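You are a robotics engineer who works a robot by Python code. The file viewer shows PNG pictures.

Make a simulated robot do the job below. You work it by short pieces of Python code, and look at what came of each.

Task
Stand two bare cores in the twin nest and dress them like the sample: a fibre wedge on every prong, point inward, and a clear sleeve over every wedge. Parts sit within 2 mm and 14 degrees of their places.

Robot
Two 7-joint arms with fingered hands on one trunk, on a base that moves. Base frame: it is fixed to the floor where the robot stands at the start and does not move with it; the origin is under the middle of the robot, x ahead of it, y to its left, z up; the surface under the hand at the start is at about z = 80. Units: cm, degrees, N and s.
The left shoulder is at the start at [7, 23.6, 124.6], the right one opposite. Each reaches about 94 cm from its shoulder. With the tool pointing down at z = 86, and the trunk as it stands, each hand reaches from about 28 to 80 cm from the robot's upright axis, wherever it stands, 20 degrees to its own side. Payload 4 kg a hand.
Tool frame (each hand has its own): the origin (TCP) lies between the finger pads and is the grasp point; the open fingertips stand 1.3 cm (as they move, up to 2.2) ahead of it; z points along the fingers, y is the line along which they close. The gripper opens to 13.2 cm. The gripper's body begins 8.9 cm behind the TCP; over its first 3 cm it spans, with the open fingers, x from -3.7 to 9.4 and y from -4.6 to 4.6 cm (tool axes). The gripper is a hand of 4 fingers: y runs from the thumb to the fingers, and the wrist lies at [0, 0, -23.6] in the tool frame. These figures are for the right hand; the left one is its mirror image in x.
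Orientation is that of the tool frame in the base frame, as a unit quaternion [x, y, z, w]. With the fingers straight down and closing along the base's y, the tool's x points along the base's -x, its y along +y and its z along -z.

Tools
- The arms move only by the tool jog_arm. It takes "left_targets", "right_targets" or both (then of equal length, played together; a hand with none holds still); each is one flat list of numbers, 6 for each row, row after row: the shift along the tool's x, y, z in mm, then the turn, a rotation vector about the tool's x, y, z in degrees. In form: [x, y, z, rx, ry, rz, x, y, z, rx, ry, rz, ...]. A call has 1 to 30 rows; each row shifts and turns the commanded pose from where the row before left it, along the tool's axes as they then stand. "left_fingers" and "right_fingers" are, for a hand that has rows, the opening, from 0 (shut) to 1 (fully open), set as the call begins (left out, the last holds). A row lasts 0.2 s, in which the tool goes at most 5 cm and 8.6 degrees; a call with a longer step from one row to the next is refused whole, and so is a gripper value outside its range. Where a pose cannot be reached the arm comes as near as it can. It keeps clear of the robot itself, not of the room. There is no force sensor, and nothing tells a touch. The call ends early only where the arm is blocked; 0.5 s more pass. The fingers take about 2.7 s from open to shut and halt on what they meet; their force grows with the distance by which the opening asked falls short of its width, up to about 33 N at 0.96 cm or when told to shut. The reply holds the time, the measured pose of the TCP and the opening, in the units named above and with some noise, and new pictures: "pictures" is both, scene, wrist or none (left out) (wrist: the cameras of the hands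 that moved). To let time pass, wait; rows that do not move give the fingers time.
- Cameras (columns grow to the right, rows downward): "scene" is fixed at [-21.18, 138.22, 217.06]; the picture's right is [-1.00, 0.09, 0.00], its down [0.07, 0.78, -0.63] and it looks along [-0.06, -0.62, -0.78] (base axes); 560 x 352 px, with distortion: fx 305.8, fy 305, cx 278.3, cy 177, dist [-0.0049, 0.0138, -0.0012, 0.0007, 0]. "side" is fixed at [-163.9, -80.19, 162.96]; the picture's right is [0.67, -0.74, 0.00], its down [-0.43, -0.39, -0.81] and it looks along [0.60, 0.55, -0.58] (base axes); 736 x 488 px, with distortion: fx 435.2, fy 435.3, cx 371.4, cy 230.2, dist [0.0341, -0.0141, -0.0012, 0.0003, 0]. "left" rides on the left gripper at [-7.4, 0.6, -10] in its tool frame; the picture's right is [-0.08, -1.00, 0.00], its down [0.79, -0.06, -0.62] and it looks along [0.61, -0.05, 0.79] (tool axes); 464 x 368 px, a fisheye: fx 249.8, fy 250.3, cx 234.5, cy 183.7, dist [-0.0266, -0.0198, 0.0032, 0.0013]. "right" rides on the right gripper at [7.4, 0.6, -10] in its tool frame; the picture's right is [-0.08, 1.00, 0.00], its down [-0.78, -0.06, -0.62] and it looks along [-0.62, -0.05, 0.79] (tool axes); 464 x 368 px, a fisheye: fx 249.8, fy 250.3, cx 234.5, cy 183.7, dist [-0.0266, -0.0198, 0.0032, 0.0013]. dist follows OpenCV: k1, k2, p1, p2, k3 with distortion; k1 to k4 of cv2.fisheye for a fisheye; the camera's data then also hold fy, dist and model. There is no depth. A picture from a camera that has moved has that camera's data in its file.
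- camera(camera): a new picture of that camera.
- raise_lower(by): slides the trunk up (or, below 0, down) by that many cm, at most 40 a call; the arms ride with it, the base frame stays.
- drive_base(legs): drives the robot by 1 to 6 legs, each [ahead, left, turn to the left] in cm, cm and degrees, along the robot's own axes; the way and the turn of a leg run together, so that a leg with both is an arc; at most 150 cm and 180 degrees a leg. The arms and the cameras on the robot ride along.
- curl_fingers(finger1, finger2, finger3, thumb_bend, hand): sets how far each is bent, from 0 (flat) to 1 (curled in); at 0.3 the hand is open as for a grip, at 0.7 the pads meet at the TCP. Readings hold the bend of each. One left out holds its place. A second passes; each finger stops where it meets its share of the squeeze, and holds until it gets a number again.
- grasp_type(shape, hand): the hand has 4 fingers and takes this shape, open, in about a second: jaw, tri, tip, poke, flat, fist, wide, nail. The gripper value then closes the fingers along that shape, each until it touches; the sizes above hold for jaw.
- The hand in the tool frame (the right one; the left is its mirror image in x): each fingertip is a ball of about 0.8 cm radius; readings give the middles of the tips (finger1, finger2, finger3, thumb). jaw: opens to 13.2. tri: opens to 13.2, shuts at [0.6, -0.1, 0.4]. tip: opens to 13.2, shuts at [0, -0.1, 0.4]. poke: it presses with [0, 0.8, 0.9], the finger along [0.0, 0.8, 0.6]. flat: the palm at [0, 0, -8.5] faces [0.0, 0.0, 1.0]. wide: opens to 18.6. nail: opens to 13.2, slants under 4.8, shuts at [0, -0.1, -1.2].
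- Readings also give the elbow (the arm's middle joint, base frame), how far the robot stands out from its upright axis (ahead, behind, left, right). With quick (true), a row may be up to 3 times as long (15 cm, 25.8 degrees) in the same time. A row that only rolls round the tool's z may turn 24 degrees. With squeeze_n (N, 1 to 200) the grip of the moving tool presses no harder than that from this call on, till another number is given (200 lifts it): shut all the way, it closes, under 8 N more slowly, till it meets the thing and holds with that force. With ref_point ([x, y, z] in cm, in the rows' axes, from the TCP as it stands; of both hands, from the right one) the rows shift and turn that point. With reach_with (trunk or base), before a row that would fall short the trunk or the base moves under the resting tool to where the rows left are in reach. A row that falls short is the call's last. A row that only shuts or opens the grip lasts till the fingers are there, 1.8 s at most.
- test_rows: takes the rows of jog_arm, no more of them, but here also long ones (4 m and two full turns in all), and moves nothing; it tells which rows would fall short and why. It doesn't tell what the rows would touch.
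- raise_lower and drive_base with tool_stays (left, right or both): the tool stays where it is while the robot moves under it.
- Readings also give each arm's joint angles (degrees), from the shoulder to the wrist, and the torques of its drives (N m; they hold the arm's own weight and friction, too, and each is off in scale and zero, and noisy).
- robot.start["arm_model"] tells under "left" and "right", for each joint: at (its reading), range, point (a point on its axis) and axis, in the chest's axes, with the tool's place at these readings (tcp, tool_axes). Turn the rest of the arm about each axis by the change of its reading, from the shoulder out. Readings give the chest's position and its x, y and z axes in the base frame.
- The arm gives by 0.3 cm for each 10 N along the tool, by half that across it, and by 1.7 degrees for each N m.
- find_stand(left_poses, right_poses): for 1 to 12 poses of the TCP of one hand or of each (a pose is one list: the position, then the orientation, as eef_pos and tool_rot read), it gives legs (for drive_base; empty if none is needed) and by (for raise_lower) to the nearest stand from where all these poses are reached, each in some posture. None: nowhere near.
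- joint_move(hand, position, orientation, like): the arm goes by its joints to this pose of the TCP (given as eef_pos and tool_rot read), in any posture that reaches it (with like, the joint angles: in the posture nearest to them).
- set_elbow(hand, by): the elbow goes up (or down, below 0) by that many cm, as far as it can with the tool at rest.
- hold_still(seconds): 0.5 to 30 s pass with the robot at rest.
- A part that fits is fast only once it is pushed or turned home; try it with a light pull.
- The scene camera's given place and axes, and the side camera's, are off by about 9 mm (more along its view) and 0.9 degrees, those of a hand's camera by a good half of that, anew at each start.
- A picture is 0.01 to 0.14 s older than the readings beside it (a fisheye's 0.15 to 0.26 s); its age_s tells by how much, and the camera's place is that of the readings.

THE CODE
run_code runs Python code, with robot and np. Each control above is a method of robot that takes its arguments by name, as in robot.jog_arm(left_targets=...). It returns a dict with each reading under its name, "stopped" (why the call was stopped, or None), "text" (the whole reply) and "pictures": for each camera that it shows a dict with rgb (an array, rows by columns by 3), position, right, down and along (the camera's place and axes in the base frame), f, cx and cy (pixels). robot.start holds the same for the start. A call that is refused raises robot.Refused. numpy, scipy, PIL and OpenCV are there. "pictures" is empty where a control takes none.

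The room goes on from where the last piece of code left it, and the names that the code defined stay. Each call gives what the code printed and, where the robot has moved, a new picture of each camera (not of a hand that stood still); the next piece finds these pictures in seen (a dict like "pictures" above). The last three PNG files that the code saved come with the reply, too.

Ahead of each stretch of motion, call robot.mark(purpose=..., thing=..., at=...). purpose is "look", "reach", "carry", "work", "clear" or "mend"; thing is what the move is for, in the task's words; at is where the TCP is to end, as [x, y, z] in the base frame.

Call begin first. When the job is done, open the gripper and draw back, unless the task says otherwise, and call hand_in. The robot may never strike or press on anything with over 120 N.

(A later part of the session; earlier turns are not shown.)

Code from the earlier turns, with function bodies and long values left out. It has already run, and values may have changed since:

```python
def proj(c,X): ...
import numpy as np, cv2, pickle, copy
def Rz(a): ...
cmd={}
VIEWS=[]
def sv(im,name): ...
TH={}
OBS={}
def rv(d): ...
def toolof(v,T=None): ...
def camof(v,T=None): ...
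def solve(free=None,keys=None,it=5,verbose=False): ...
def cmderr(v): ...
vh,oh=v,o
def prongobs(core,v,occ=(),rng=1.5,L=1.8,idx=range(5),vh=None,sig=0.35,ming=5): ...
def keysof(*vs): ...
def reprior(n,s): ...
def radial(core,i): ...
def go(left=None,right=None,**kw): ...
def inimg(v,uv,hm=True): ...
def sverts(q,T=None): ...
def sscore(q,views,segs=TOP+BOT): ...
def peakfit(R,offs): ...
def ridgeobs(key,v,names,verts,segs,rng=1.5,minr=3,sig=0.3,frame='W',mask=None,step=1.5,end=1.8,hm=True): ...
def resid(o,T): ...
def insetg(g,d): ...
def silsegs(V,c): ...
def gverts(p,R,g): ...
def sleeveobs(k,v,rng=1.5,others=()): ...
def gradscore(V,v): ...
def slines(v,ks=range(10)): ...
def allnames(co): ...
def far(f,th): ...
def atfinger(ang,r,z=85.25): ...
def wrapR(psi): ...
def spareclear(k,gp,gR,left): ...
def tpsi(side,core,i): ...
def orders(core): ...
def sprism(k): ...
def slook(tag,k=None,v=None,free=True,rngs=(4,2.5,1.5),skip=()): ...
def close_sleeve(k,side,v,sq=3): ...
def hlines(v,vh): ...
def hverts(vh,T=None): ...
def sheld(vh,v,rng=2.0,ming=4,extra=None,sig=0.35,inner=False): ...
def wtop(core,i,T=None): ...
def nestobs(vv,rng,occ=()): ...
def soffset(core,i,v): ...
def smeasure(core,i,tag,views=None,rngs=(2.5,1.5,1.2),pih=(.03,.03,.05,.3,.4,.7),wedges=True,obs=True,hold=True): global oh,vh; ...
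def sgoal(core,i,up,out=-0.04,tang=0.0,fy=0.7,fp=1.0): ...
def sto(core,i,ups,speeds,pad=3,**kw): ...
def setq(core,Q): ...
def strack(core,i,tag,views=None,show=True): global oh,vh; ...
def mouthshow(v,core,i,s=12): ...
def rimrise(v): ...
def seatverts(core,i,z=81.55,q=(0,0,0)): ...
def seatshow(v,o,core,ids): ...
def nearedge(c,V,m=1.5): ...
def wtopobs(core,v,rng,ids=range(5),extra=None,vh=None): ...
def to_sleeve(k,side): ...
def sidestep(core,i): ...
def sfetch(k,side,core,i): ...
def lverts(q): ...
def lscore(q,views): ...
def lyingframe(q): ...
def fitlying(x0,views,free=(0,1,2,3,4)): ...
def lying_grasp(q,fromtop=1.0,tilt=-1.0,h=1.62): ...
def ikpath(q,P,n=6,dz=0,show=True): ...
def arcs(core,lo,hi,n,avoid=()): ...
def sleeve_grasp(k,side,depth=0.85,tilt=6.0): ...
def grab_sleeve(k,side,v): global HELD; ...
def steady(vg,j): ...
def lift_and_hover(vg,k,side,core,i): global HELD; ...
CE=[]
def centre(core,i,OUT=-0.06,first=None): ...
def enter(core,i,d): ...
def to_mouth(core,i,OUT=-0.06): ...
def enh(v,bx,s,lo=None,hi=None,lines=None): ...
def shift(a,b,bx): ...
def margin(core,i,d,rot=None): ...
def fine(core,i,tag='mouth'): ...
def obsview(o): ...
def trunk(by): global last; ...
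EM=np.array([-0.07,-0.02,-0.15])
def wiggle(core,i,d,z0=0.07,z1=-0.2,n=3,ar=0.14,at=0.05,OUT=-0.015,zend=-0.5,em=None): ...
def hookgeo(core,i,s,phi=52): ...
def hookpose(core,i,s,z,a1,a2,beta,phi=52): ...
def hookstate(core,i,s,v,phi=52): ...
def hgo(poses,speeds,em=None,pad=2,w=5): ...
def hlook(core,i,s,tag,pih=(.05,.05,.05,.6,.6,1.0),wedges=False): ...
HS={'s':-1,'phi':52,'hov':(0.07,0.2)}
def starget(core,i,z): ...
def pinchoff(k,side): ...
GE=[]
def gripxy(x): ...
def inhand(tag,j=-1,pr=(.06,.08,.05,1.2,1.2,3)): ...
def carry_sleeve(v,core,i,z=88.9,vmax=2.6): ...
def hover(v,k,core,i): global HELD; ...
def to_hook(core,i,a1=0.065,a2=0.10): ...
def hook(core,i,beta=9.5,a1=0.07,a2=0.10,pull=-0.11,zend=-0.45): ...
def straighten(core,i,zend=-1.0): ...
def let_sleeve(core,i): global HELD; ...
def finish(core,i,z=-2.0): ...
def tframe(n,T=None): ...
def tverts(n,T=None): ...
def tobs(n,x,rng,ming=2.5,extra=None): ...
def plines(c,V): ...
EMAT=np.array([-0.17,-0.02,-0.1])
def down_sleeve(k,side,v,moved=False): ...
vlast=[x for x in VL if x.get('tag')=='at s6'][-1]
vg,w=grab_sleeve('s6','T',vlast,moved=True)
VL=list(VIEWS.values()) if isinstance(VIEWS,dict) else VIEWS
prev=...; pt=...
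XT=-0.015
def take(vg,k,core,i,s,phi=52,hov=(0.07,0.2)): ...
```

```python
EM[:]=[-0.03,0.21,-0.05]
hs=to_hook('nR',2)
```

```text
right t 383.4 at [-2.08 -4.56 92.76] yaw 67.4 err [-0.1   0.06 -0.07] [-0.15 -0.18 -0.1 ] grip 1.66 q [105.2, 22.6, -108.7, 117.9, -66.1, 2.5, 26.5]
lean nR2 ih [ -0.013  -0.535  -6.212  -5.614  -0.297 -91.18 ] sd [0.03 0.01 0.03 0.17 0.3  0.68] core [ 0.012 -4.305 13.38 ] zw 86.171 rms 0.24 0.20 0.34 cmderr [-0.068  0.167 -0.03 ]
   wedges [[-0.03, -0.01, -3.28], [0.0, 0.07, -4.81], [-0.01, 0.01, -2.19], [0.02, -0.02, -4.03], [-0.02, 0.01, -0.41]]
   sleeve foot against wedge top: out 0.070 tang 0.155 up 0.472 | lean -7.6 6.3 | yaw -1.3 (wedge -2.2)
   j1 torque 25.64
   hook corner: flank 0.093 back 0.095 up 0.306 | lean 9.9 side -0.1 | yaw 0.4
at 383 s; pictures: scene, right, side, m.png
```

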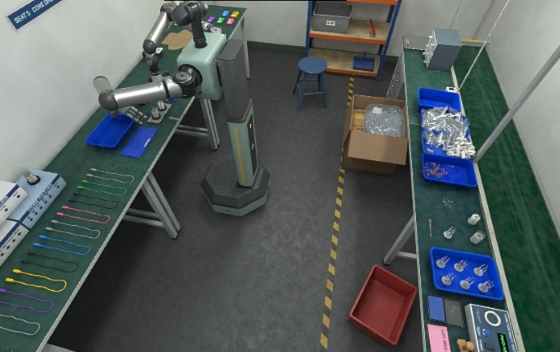

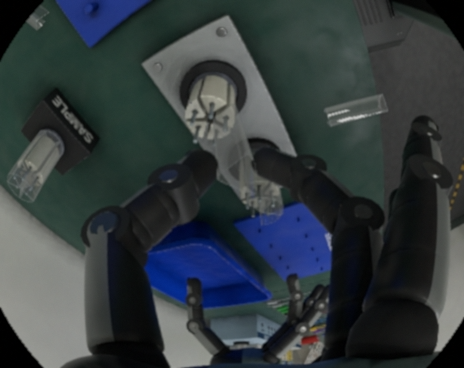

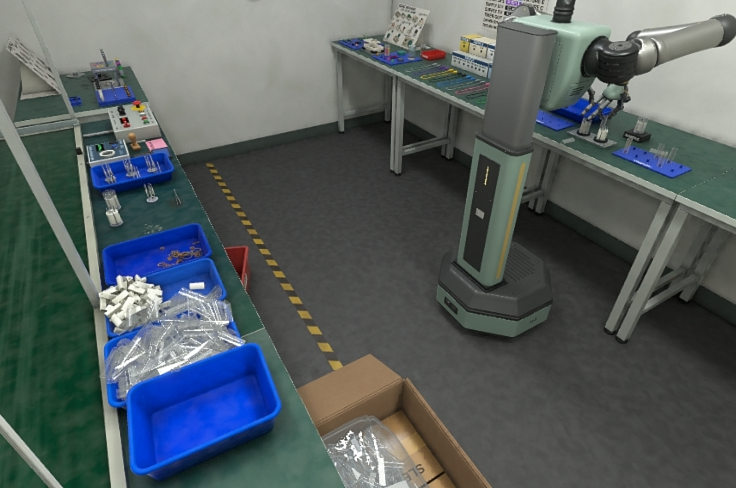

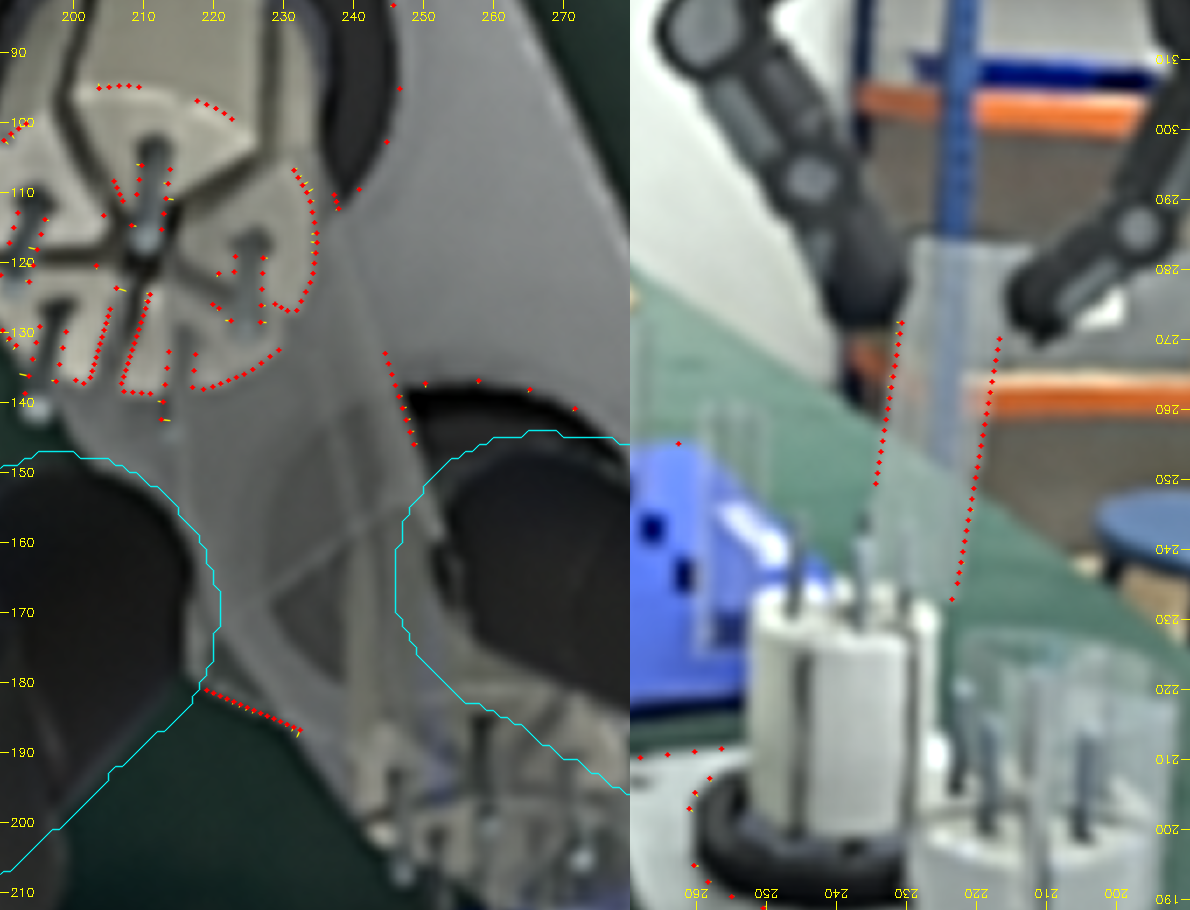

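```python
d,ok=hook('nR',2,a1=0.055); print(ok)
if ok: d,rr=straighten('nR',2)
```

```text
right t 385.7 at [-1.78 -4.52 92.13] yaw 67.0 err [ 0.03 -0.05  0.07] [-0.38 -0.08 -0.08] grip 1.68 q [104.3, 22.2, -109.1, 116.7, -65.9, 2.4, 26.3]
hooked core moved [ 0.107  0.034 -0.622] cmderr [-0.049  0.068 -0.022]
   sleeve foot against wedge top: out 0.044 tang 0.168 up -0.296 | lean -7.3 5.8 | yaw -1.2 (wedge -2.2)
   moved in the fingers: top [ 0.    0.07 -0.07] foot [ 0.12 -0.04 -0.06] ih change [ 0.   -0.13 -0.05 -1.32  0.5   0.58]
   rim [ 0.   -0.02 -0.01  0.07 -0.   -0.39] torque change [ 0.56  0.04  0.    0.44 -0.1   0.    0.01]
   hook corner: flank 0.102 back 0.026 up -0.452 | lean 9.3 side 0.1 | yaw 0.2
True
right t 387.6 at [-0.9  -4.13 91.5 ] yaw 66.1 err [-0.01 -0.08  0.03] [-0.29 -0.27 -0.06] grip 1.68 q [103.1, 17.1, -109.8, 105.2, -69.2, 13.6, 21.2]
straight core moved [-0.016  0.012  0.406] cmderr [-0.057 -0.039 -0.066]
   sleeve foot against wedge top: out -0.100 tang 0.207 up -1.041 | lean -0.1 0.2 | yaw -2.2 (wedge -2.2)
   moved in the fingers: top [-0.09 -0.01  0.12] foot [0.03 0.04 0.12] ih change [ 0.05  0.01  0.12 -0.68 -0.85 -0.51]
   rim [ 0.   -0.01  0.06 -0.75 -0.   -0.45] torques [28.14, 1.06, 8.17, -1.08, 0.09, 0.19, 0.07] before [26.2, 0.81, 7.99, -1.0, 0.29, 0.0, 0.05]
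at 388 s; pictures: scene, right, side, m.png
```

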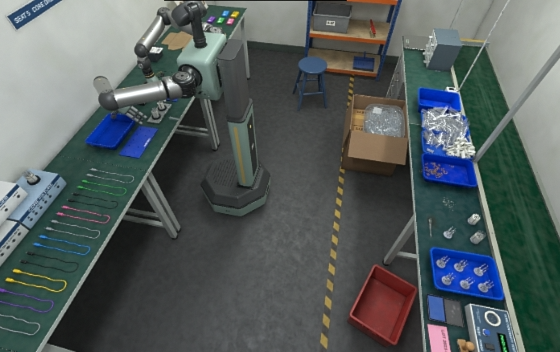

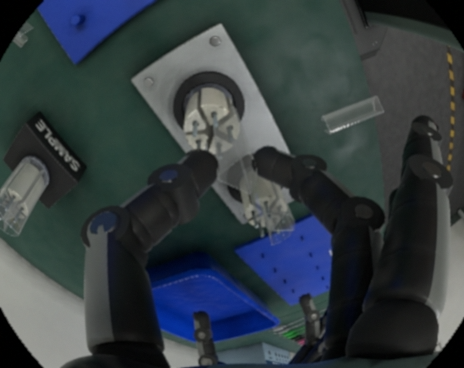

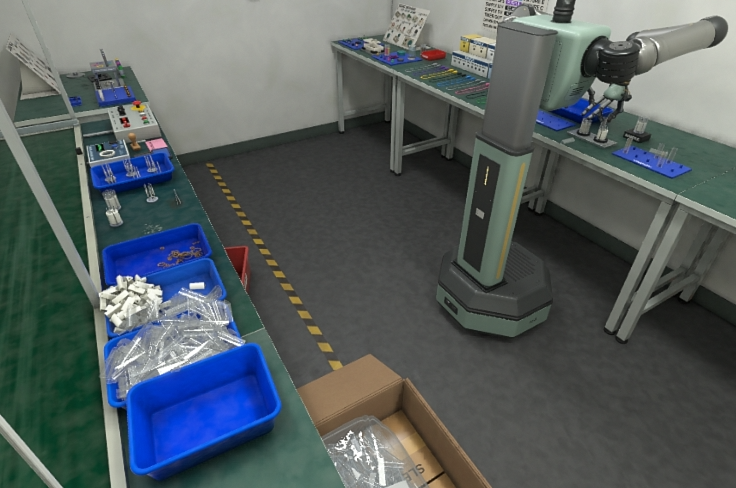

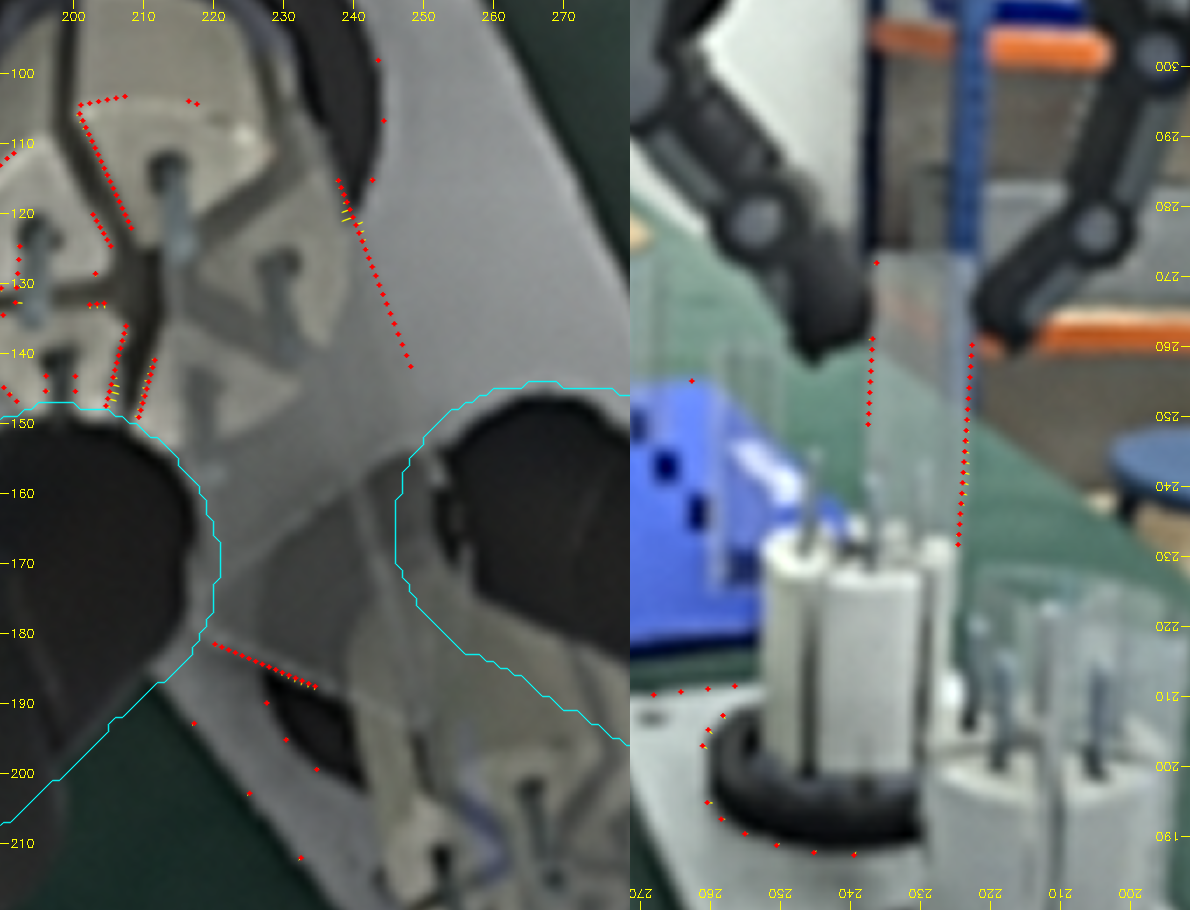

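```python
EM[:]=[-0.06,0.02,-0.06]; CE[:]=CE[-2:]
v,o=finish('nR',2)
```

```text
right t 388.6 at [-0.75 -3.84 90.45] yaw 66.3 err [ 0.12  0.03 -0.04] [-0.1  -0.15 -0.16] grip 1.68 q [102.0, 16.5, -110.3, 104.0, -68.5, 13.0, 20.4]
deep core moved [-0.002 -0.004  0.424] cmderr [ 0.056  0.042 -0.128]
   sleeve foot against wedge top: out -0.082 tang -0.104 up -2.077 | lean -0.2 -0.1 | yaw -2.1 (wedge -2.2)
   moved in the fingers: top [-0.08  0.    0.14] foot [-0.05 -0.02  0.14] ih change [-0.05  0.05  0.14 -0.33  0.1  -0.74]
[-0.    0.07  0.1  -0.29 -0.   -0.33] [28.69, 0.42, 8.07, -1.49, 0.04, 0.29, 0.1]
right t 390.6 at [-0.73 -3.82 90.47] yaw 66.3 err [ 0.14  0.05 -0.02] [-0.1  -0.15 -0.16] grip 2.5 q [102.0, 16.5, -110.3, 104.0, -68.5, 13.0, 20.4]
right t 391.7 at [-0.75 -3.95 92.81] yaw 66.3 err [ 0.12 -0.07  0.12] [-0.1  -0.15 -0.16] grip 2.5 q [104.1, 17.2, -108.6, 105.1, -70.2, 15.1, 20.9]
at 392 s; pictures: scene, right, side, c.png, d.png
```

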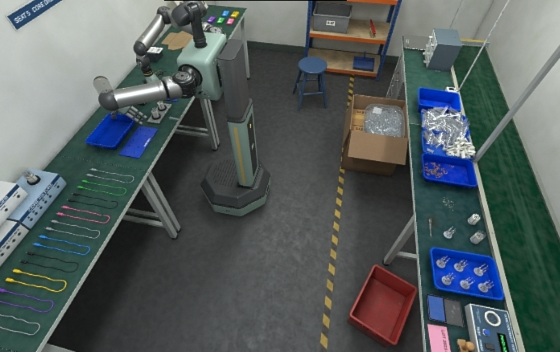

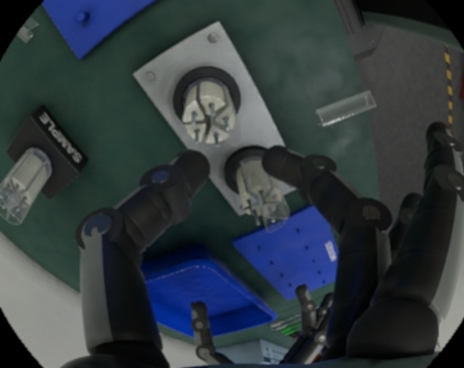

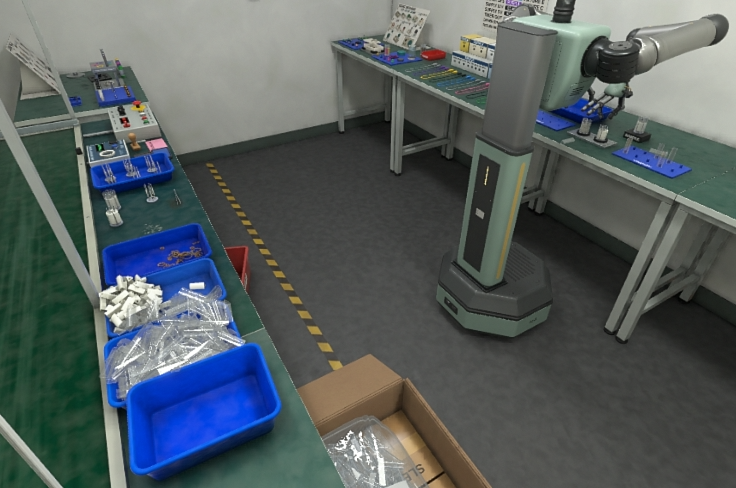

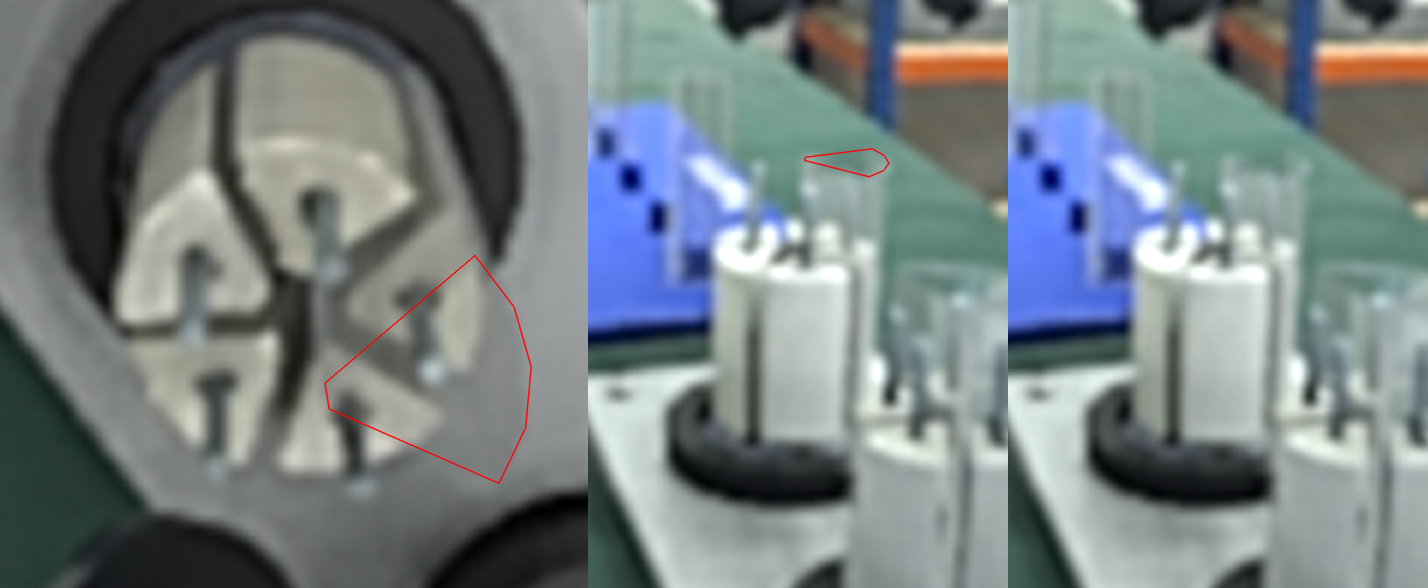

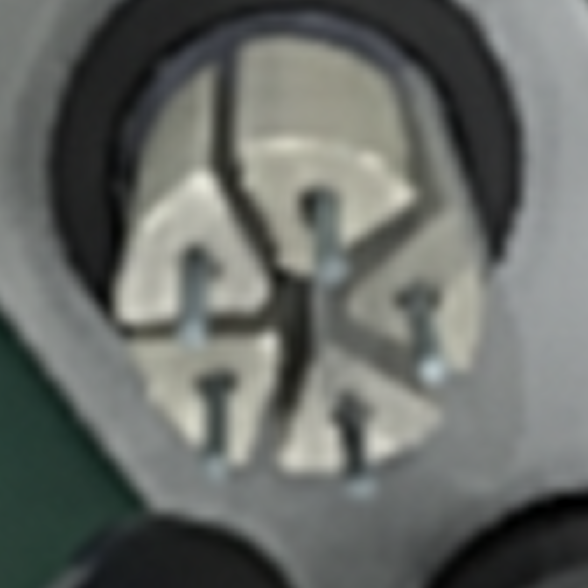

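```python
def gaps(core):
    out=[]
    for i in range(5):
        A=wtop(core,i)[:,:2]; B=wtop(core,(i+1)%5)[:,:2]; t=radial(core,i)[1][:2]
        ia=(0,6) if (A[6]-A[2])@t>0 else (1,2); ib=(1,2) if ia==(0,6) else (0,6)
        n=Rz(TH[core][5]+72*i+36+90)[:2,0]; out.append(((B[ib[0]]-A[ia[0]])@n,(B[ib[1]]-A[ia[1]])@n))
    print('   gaps i|i+1 (inner, outer)',[(round(a,2),round(b,2)) for a,b in np.array(out).tolist()]); return np.array(out)
def wedgefit(core,v,o=None):
    QS=['q%s%d'%(core,j) for j in range(5)]; vn='v%d'%v['id']
    for n in QS: reprior(n,[.07,.07,3])
    TH[core][3:5]=0; reprior(core,[.06,.06,.01,.02,.02,0.8]); nestobs(v,2)
    for rng in(2.2,1.5,1.2):
        wtopobs(core,v,rng); prongobs(core,v,[],rng=min(rng,1.5),L=1.45); solve([vn,core]+QS,keysof(v),it=4)
    print(core,TH[core][[0,1,5]],[TH[n].round(2).tolist() for n in QS]); g=gaps(core)
    c=camof(v); w=proj(c,np.r_[TH[core][:2],86.2]).round().astype(int)
    sv(enh(v,(w[0]-36,w[1]-36,w[0]+36,w[1]+36),11,20,190,lines=[proj(c,np.vstack([wtop(core,j),wtop(core,j)[:1]])) for j in range(5)]),'a.png')
    for k in keysof(v): OBS.pop(k)
    return g
g=wedgefit('nR',v); gaps('nL')
```

```text
nR [ 0.062 -4.256 12.983] [[-0.02, 0.01, -6.87], [0.03, 0.1, -6.92], [-0.01, 0.01, -2.19], [0.02, -0.01, -4.35], [-0.01, 0.01, 0.11]]
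   gaps i|i+1 (inner, outer) [(0.34, 0.36), (0.35, 0.48), (0.36, 0.33), (0.24, 0.37), (0.37, 0.22)]
   gaps i|i+1 (inner, outer) [(0.22, 0.27), (0.34, 0.32), (0.33, 0.4), (0.32, 0.43), (0.4, 0.28)]
at 392 s; pictures: a.png
```

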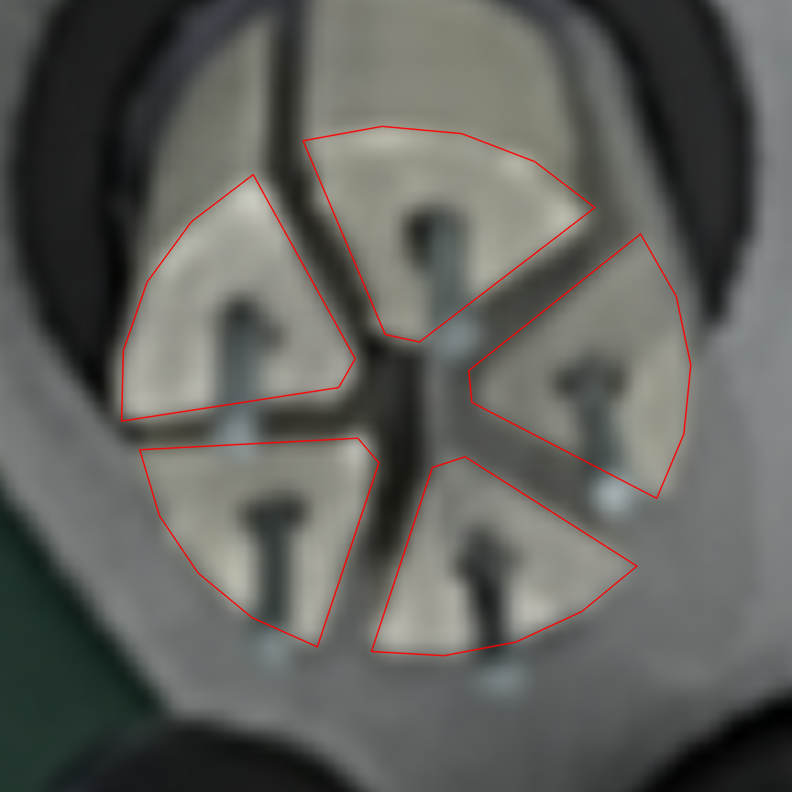

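```python
EMAT[:]=[-0.15,0.05,-0.08]
v=to_sleeve('s7','T'); vg,w=grab_sleeve('s7','T',v); gripxy(vg)
```

```text
s7 psi 179 spare (np.float64(2.16), 's8')
right t 395.6 at [  4.91 -27.37  89.55] yaw 178.9 err [ 0.03 -0.07 -0.31] [ 0.05  0.19 -0.15] grip 3.06 q [112.1, 37.2, -129.4, 105.8, -66.5, 7.5, -115.0]
pre s7 n 247 rms 0.37 view [-0.07  -0.023  0.    -0.028  0.111  0.057] sd [0.01 0.01 0.01 0.04 0.07 0.04] cmderr [-0.035 -0.026 -0.311] [-0.102  0.212 -0.193] [  4.772 -27.27   87.402]
right t 397.1 at [  4.99 -27.29  87.04] yaw 177.4 err [ 0.15 -0.03 -0.15] [ 0.03 -0.1  -0.05] grip 3.06 q [106.1, 38.3, -125.9, 104.1, -67.3, 3.3, -115.0]
at s7 n 304 rms 0.37 view [-0.014  0.014  0.21  -0.012 -0.054  0.341] sd [0.01 0.01 0.01 0.04 0.05 0.05] cmderr [-0.104 -0.06  -0.113] [-0.055 -0.042  0.275] [  4.775 -27.287  88.147]
   pinch off by: across 0.015 along -0.057 up -0.121 yaw 0.4
right t 399.0 at [  4.98 -27.29  87.07] yaw 177.4 err [ 0.14 -0.03 -0.12] [ 0.03 -0.1  -0.05] grip 1.52 q [106.2, 38.3, -125.9, 104.1, -67.3, 3.3, -115.0]
tips [[2.28, 9.48, -0.64], [0.01, 1.42, 0.48], [-2.29, 9.72, -0.71], [0.03, -1.7, 0.27]]
grip s7 n 145 rms 0.22 view [ 0.078  0.076  0.219 -0.075  0.041  0.085] sd [0.01 0.01 0.01 0.04 0.06 0.04] cmderr [-0.03  -0.004 -0.085] [-0.115  0.053  0.019] 
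expected in hand [  0.043  -0.65   -6.401  -6.05   -0.076 -89.387]
ih [  0.007  -0.63   -6.321  -6.801  -0.324 -90.436] [0.01 0.01 0.03 0.09 0.15 0.36] (np.int64(54), np.int64(29), np.int64(39)) rms 0.27 width 1.52
   in the pinch: point [ 0.034 -0.883] ridge [0.021 0.95 ] rim z -0.32
at 399 s; pictures: scene, right, side, g.png
```

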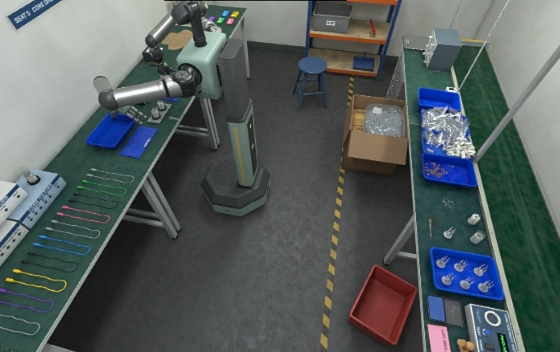

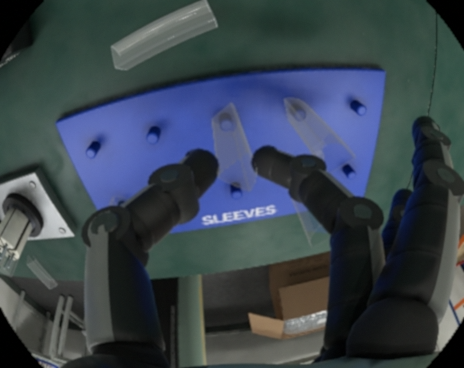

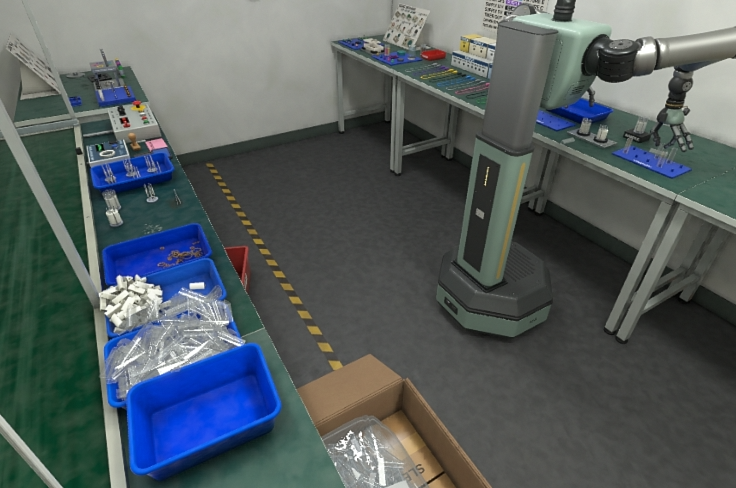

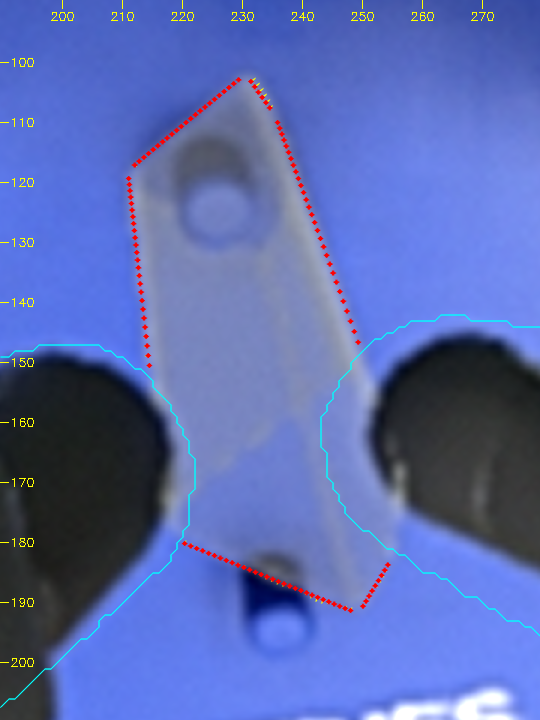

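```python
vS5=[v,vg]
d,rot=take(vg,'s7','nR',3,1)
EM[:]=0.5*EM+0.5*cmderr(vh)[0]
hs=to_hook('nR',3); gaps('nR')
```

```text
steady? change [-0.01  0.    0.02  0.01 -0.1   0.31] tips [[2.28, 9.48, -0.64], [0.01, 1.42, 0.48], [-2.29, 9.72, -0.71], [0.03, -1.7, 0.27]]
   in the pinch: point [ 0.046 -0.884] ridge [0.043 0.949] rim z -0.33
right t 404.2 at [-0.47 -6.29 95.22] yaw 136.1 err [-0.09 -0.   -0.1 ] [-0.05 -0.09  0.08] grip 1.51 q [107.7, 22.4, -108.8, 108.5, -69.7, 17.3, -50.4]
yaw 136.06716023327135
hover s nR3 ih [ -0.003  -0.613  -6.328  -6.509  -0.398 -90.444] sd [0.02 0.01 0.02 0.15 0.2  0.42] core [ 0.06  -4.243 12.517] zw 86.169 rms 0.24 0.43 0.32 cmderr [-0.075  0.006 -0.098]
   wedges [[-0.01, 0.02, -5.72], [-0.0, 0.07, -4.86], [-0.01, 0.01, -2.19], [-0.0, -0.01, -4.0], [-0.01, 0.01, -1.12]]
   sleeve foot against wedge top: out 0.141 tang 0.206 up 2.769 | lean -7.3 5.9 | yaw -3.2 (wedge -4.0)
   in the pinch: point [ 0.051 -0.895] ridge [0.038 0.937] rim z -0.31
   hook corner: flank 0.094 back 0.181 up 2.611 | lean 9.3 side 0.1 | yaw -0.1
right t 406.6 at [-0.46 -6.29 92.87] yaw 136.1 err [-0.05 -0.08 -0.16] [-0.2   0.05  0.04] grip 1.51 q [105.3, 21.9, -110.0, 107.9, -68.4, 14.8, -50.8]
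lean nR3 ih [  0.021  -0.609  -6.349  -6.557  -0.436 -90.676] sd [0.02 0.01 0.03 0.14 0.21 0.38] core [ 0.051 -4.24  12.818] zw 86.163 rms 0.52 0.41 0.43 cmderr [-0.127  0.029 -0.076]
   wedges [[-0.01, 0.02, -6.18], [0.01, 0.07, -4.28], [-0.01, 0.01, -2.19], [0.01, -0.01, -3.83], [-0.02, 0.02, -0.79]]
   sleeve foot against wedge top: out 0.137 tang 0.046 up 0.484 | lean -7.4 5.9 | yaw -3.8 (wedge -3.8)
   j1 torque 27.57
   hook corner: flank -0.050 back 0.143 up 0.325 | lean 9.4 side 0.1 | yaw -0.7
   gaps i|i+1 (inner, outer) [(0.32, 0.38), (0.34, 0.4), (0.35, 0.33), (0.25, 0.34), (0.37, 0.26)]
at 407 s; pictures: scene, right, side, m.png
```

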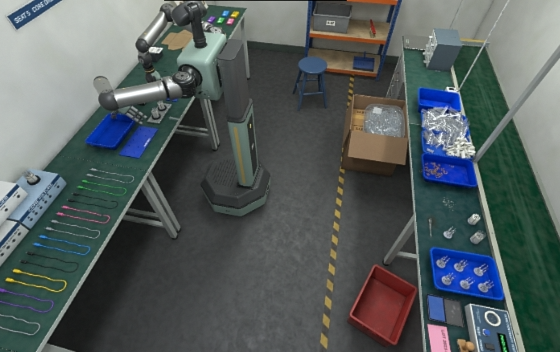

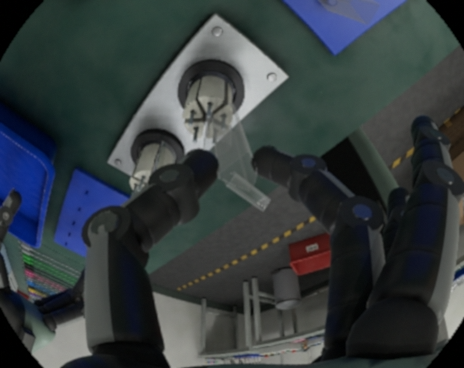

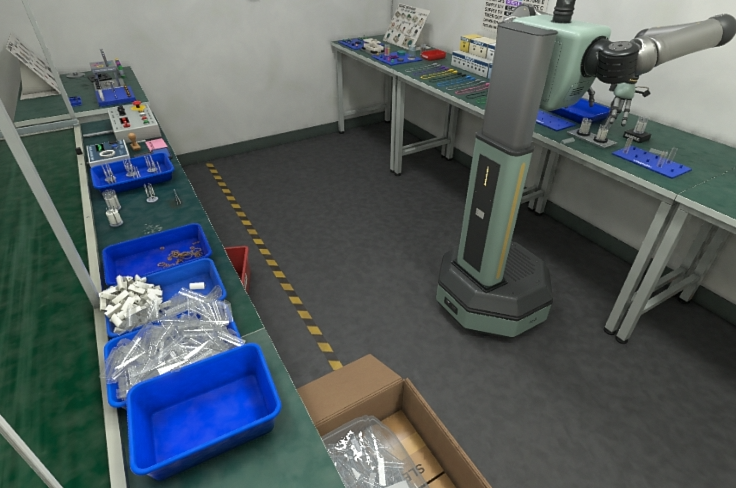

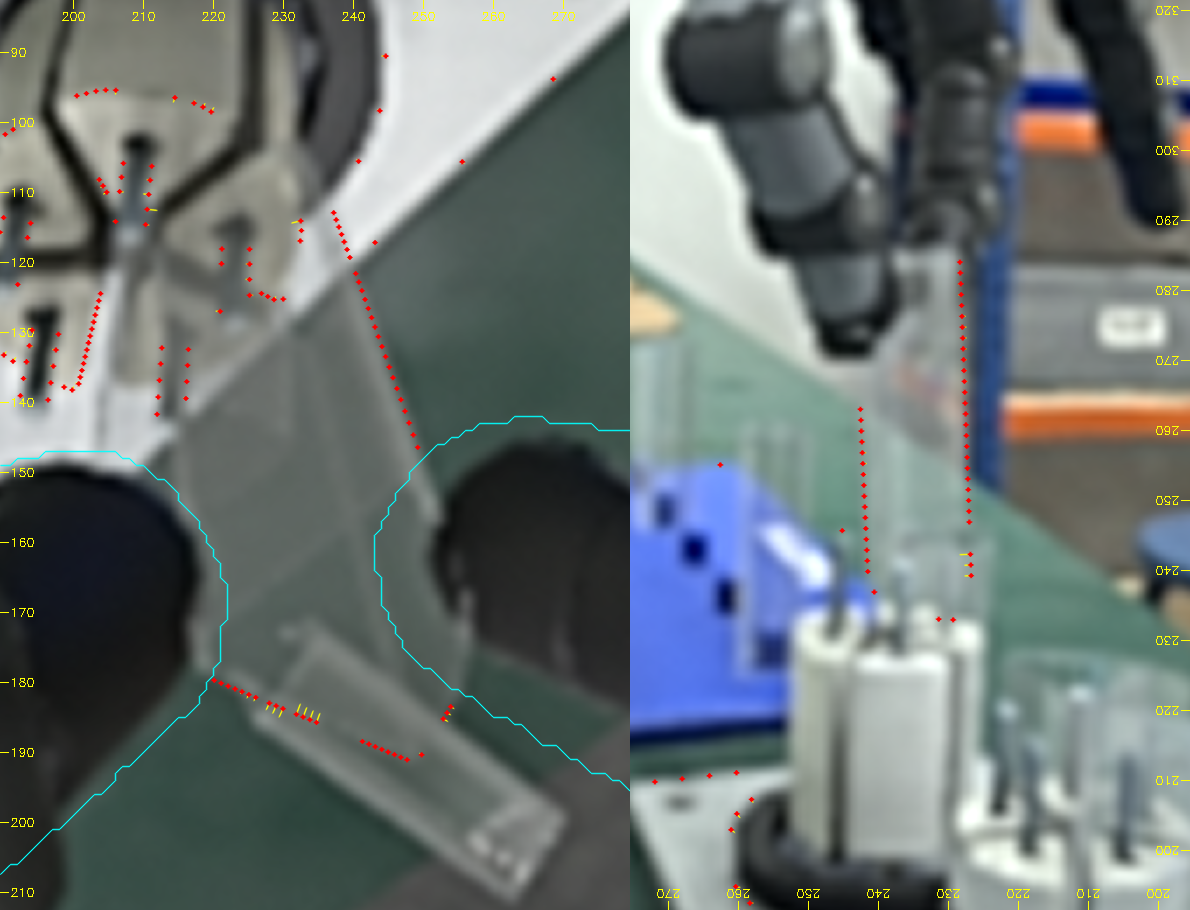

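```python
d,ok=hook('nR',3,a1=0.06); print(ok)
if ok: d,rr=straighten('nR',3)
```

```text
right t 408.9 at [-0.49 -6.03 92.37] yaw 136.5 err [-0.04 -0.03  0.11] [-0.41  0.27 -0.31] grip 1.51 q [105.0, 21.2, -111.1, 107.5, -67.3, 14.4, -51.1]
hooked core moved [-0.001 -0.001 -0.141] cmderr [-0.117  0.033 -0.01 ]
   sleeve foot against wedge top: out 0.006 tang -0.104 up -0.219 | lean -7.3 5.8 | yaw -3.1 (wedge -3.8)
   moved in the fingers: top [-0.04 -0.01  0.01] foot [0.08 0.04 0.01] ih change [-0.03 -0.08  0.02 -1.06  0.42 -1.07]
   rim [ 0.   -0.03  0.03 -0.42 -0.    0.66] torque change [-0.03  0.55  0.25  0.16 -0.1   0.02  0.02]
   hook corner: flank -0.099 back -0.032 up -0.376 | lean 9.3 side 0.2 | yaw -0.1
True
right t 411.0 at [-0.49 -5.15 91.56] yaw 136.9 err [ 0.04 -0.13 -0.04] [ 0.08  0.08 -0.28] grip 1.51 q [107.6, 10.5, -115.3, 103.2, -70.0, 16.3, -47.1]
straight core moved [-0.023 -0.057 -0.268] cmderr [-0.138 -0.01  -0.031]
   sleeve foot against wedge top: out -0.047 tang -0.040 up -0.964 | lean -0.1 0.4 | yaw -2.8 (wedge -3.8)
   moved in the fingers: top [-0.02  0.01 -0.01] foot [ 0.03  0.02 -0.01] ih change [-0.01 -0.04 -0.   -0.4   0.26 -0.44]
   rim [0.   0.   0.01 0.01 0.   0.12] torques [27.36, 1.71, 7.68, -1.54, -0.25, 0.14, 0.07] before [27.54, 0.75, 8.32, -1.17, 0.07, 0.17, 0.09]
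at 412 s; pictures: scene, right, side, m.png
```

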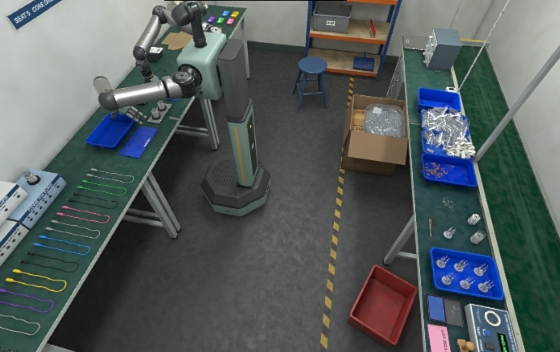

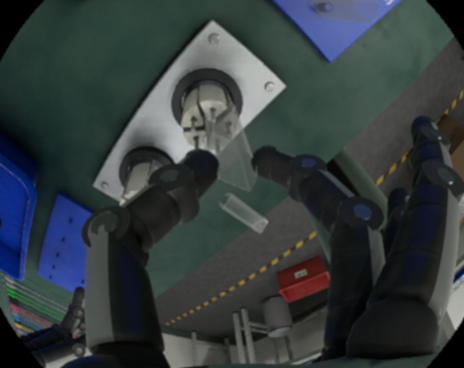

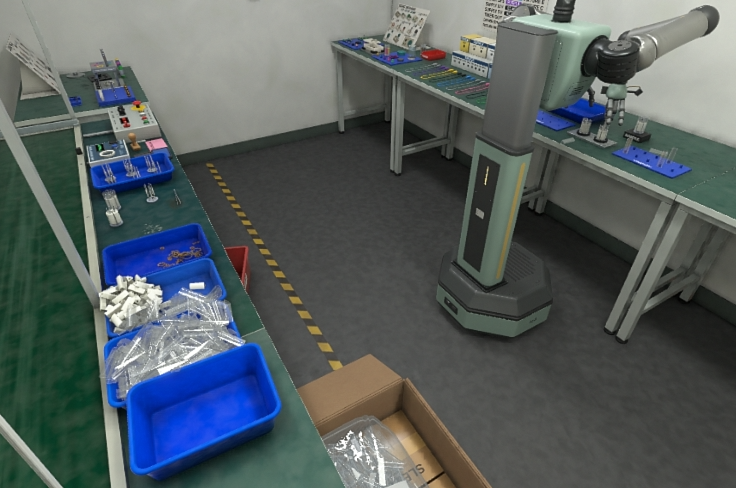

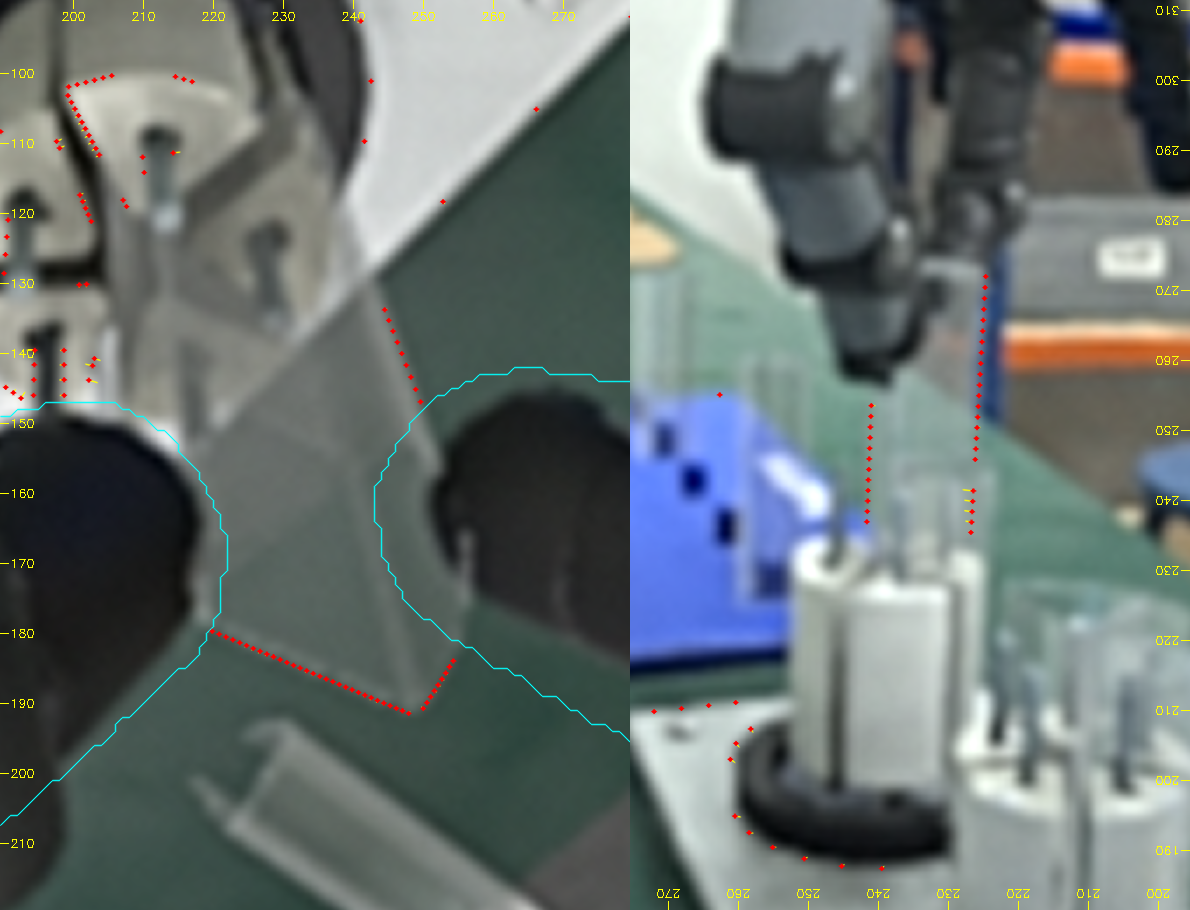

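```python
v,o=finish('nR',3,z=-2.1); g=wedgefit('nR',v)
```

```text
right t 415.3 at [-0.51 -5.06 90.32] yaw 136.8 err [ 0.03 -0.02 -0.18] [-0.23 -0.33 -0.16] grip 1.51 q [106.3, 9.7, -116.1, 102.1, -69.6, 15.3, -47.3]
deep core moved [-0.006 -0.037 -0.031] cmderr [-0.041  0.045 -0.13 ]
   sleeve foot against wedge top: out -0.086 tang 0.023 up -2.166 | lean 0.2 -0.0 | yaw -2.9 (wedge -3.8)
   moved in the fingers: top [-0.02  0.   -0.  ] foot [ 0.02  0.03 -0.  ] ih change [ 0.   -0.04  0.   -0.39  0.09 -0.37]
[ 0.   -0.    0.01 -0.07  0.    0.  ] [27.88, 1.57, 7.54, -1.62, -0.32, 0.09, 0.09]
right t 417.2 at [-0.51 -5.06 90.34] yaw 136.8 err [ 0.03 -0.02 -0.16] [-0.23 -0.33 -0.16] grip 2.32 q [106.4, 9.7, -116.1, 102.2, -69.7, 15.3, -47.3]
right t 418.3 at [-0.61 -5.12 92.73] yaw 136.8 err [-0.07 -0.07  0.03] [-0.23 -0.33 -0.16] grip 2.32 q [109.1, 10.1, -115.2, 103.4, -70.3, 17.7, -46.7]
nR [ 0.008 -4.294 12.117] [[-0.01, 0.01, -7.88], [-0.02, 0.03, -1.86], [-0.01, 0.01, -2.19], [0.01, -0.01, -3.83], [-0.01, 0.04, -2.01]]
   gaps i|i+1 (inner, outer) [(0.28, 0.44), (0.31, 0.32), (0.35, 0.33), (0.27, 0.34), (0.34, 0.22)]
at 418 s; pictures: scene, right, side, c.png, d.png, a.png
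```

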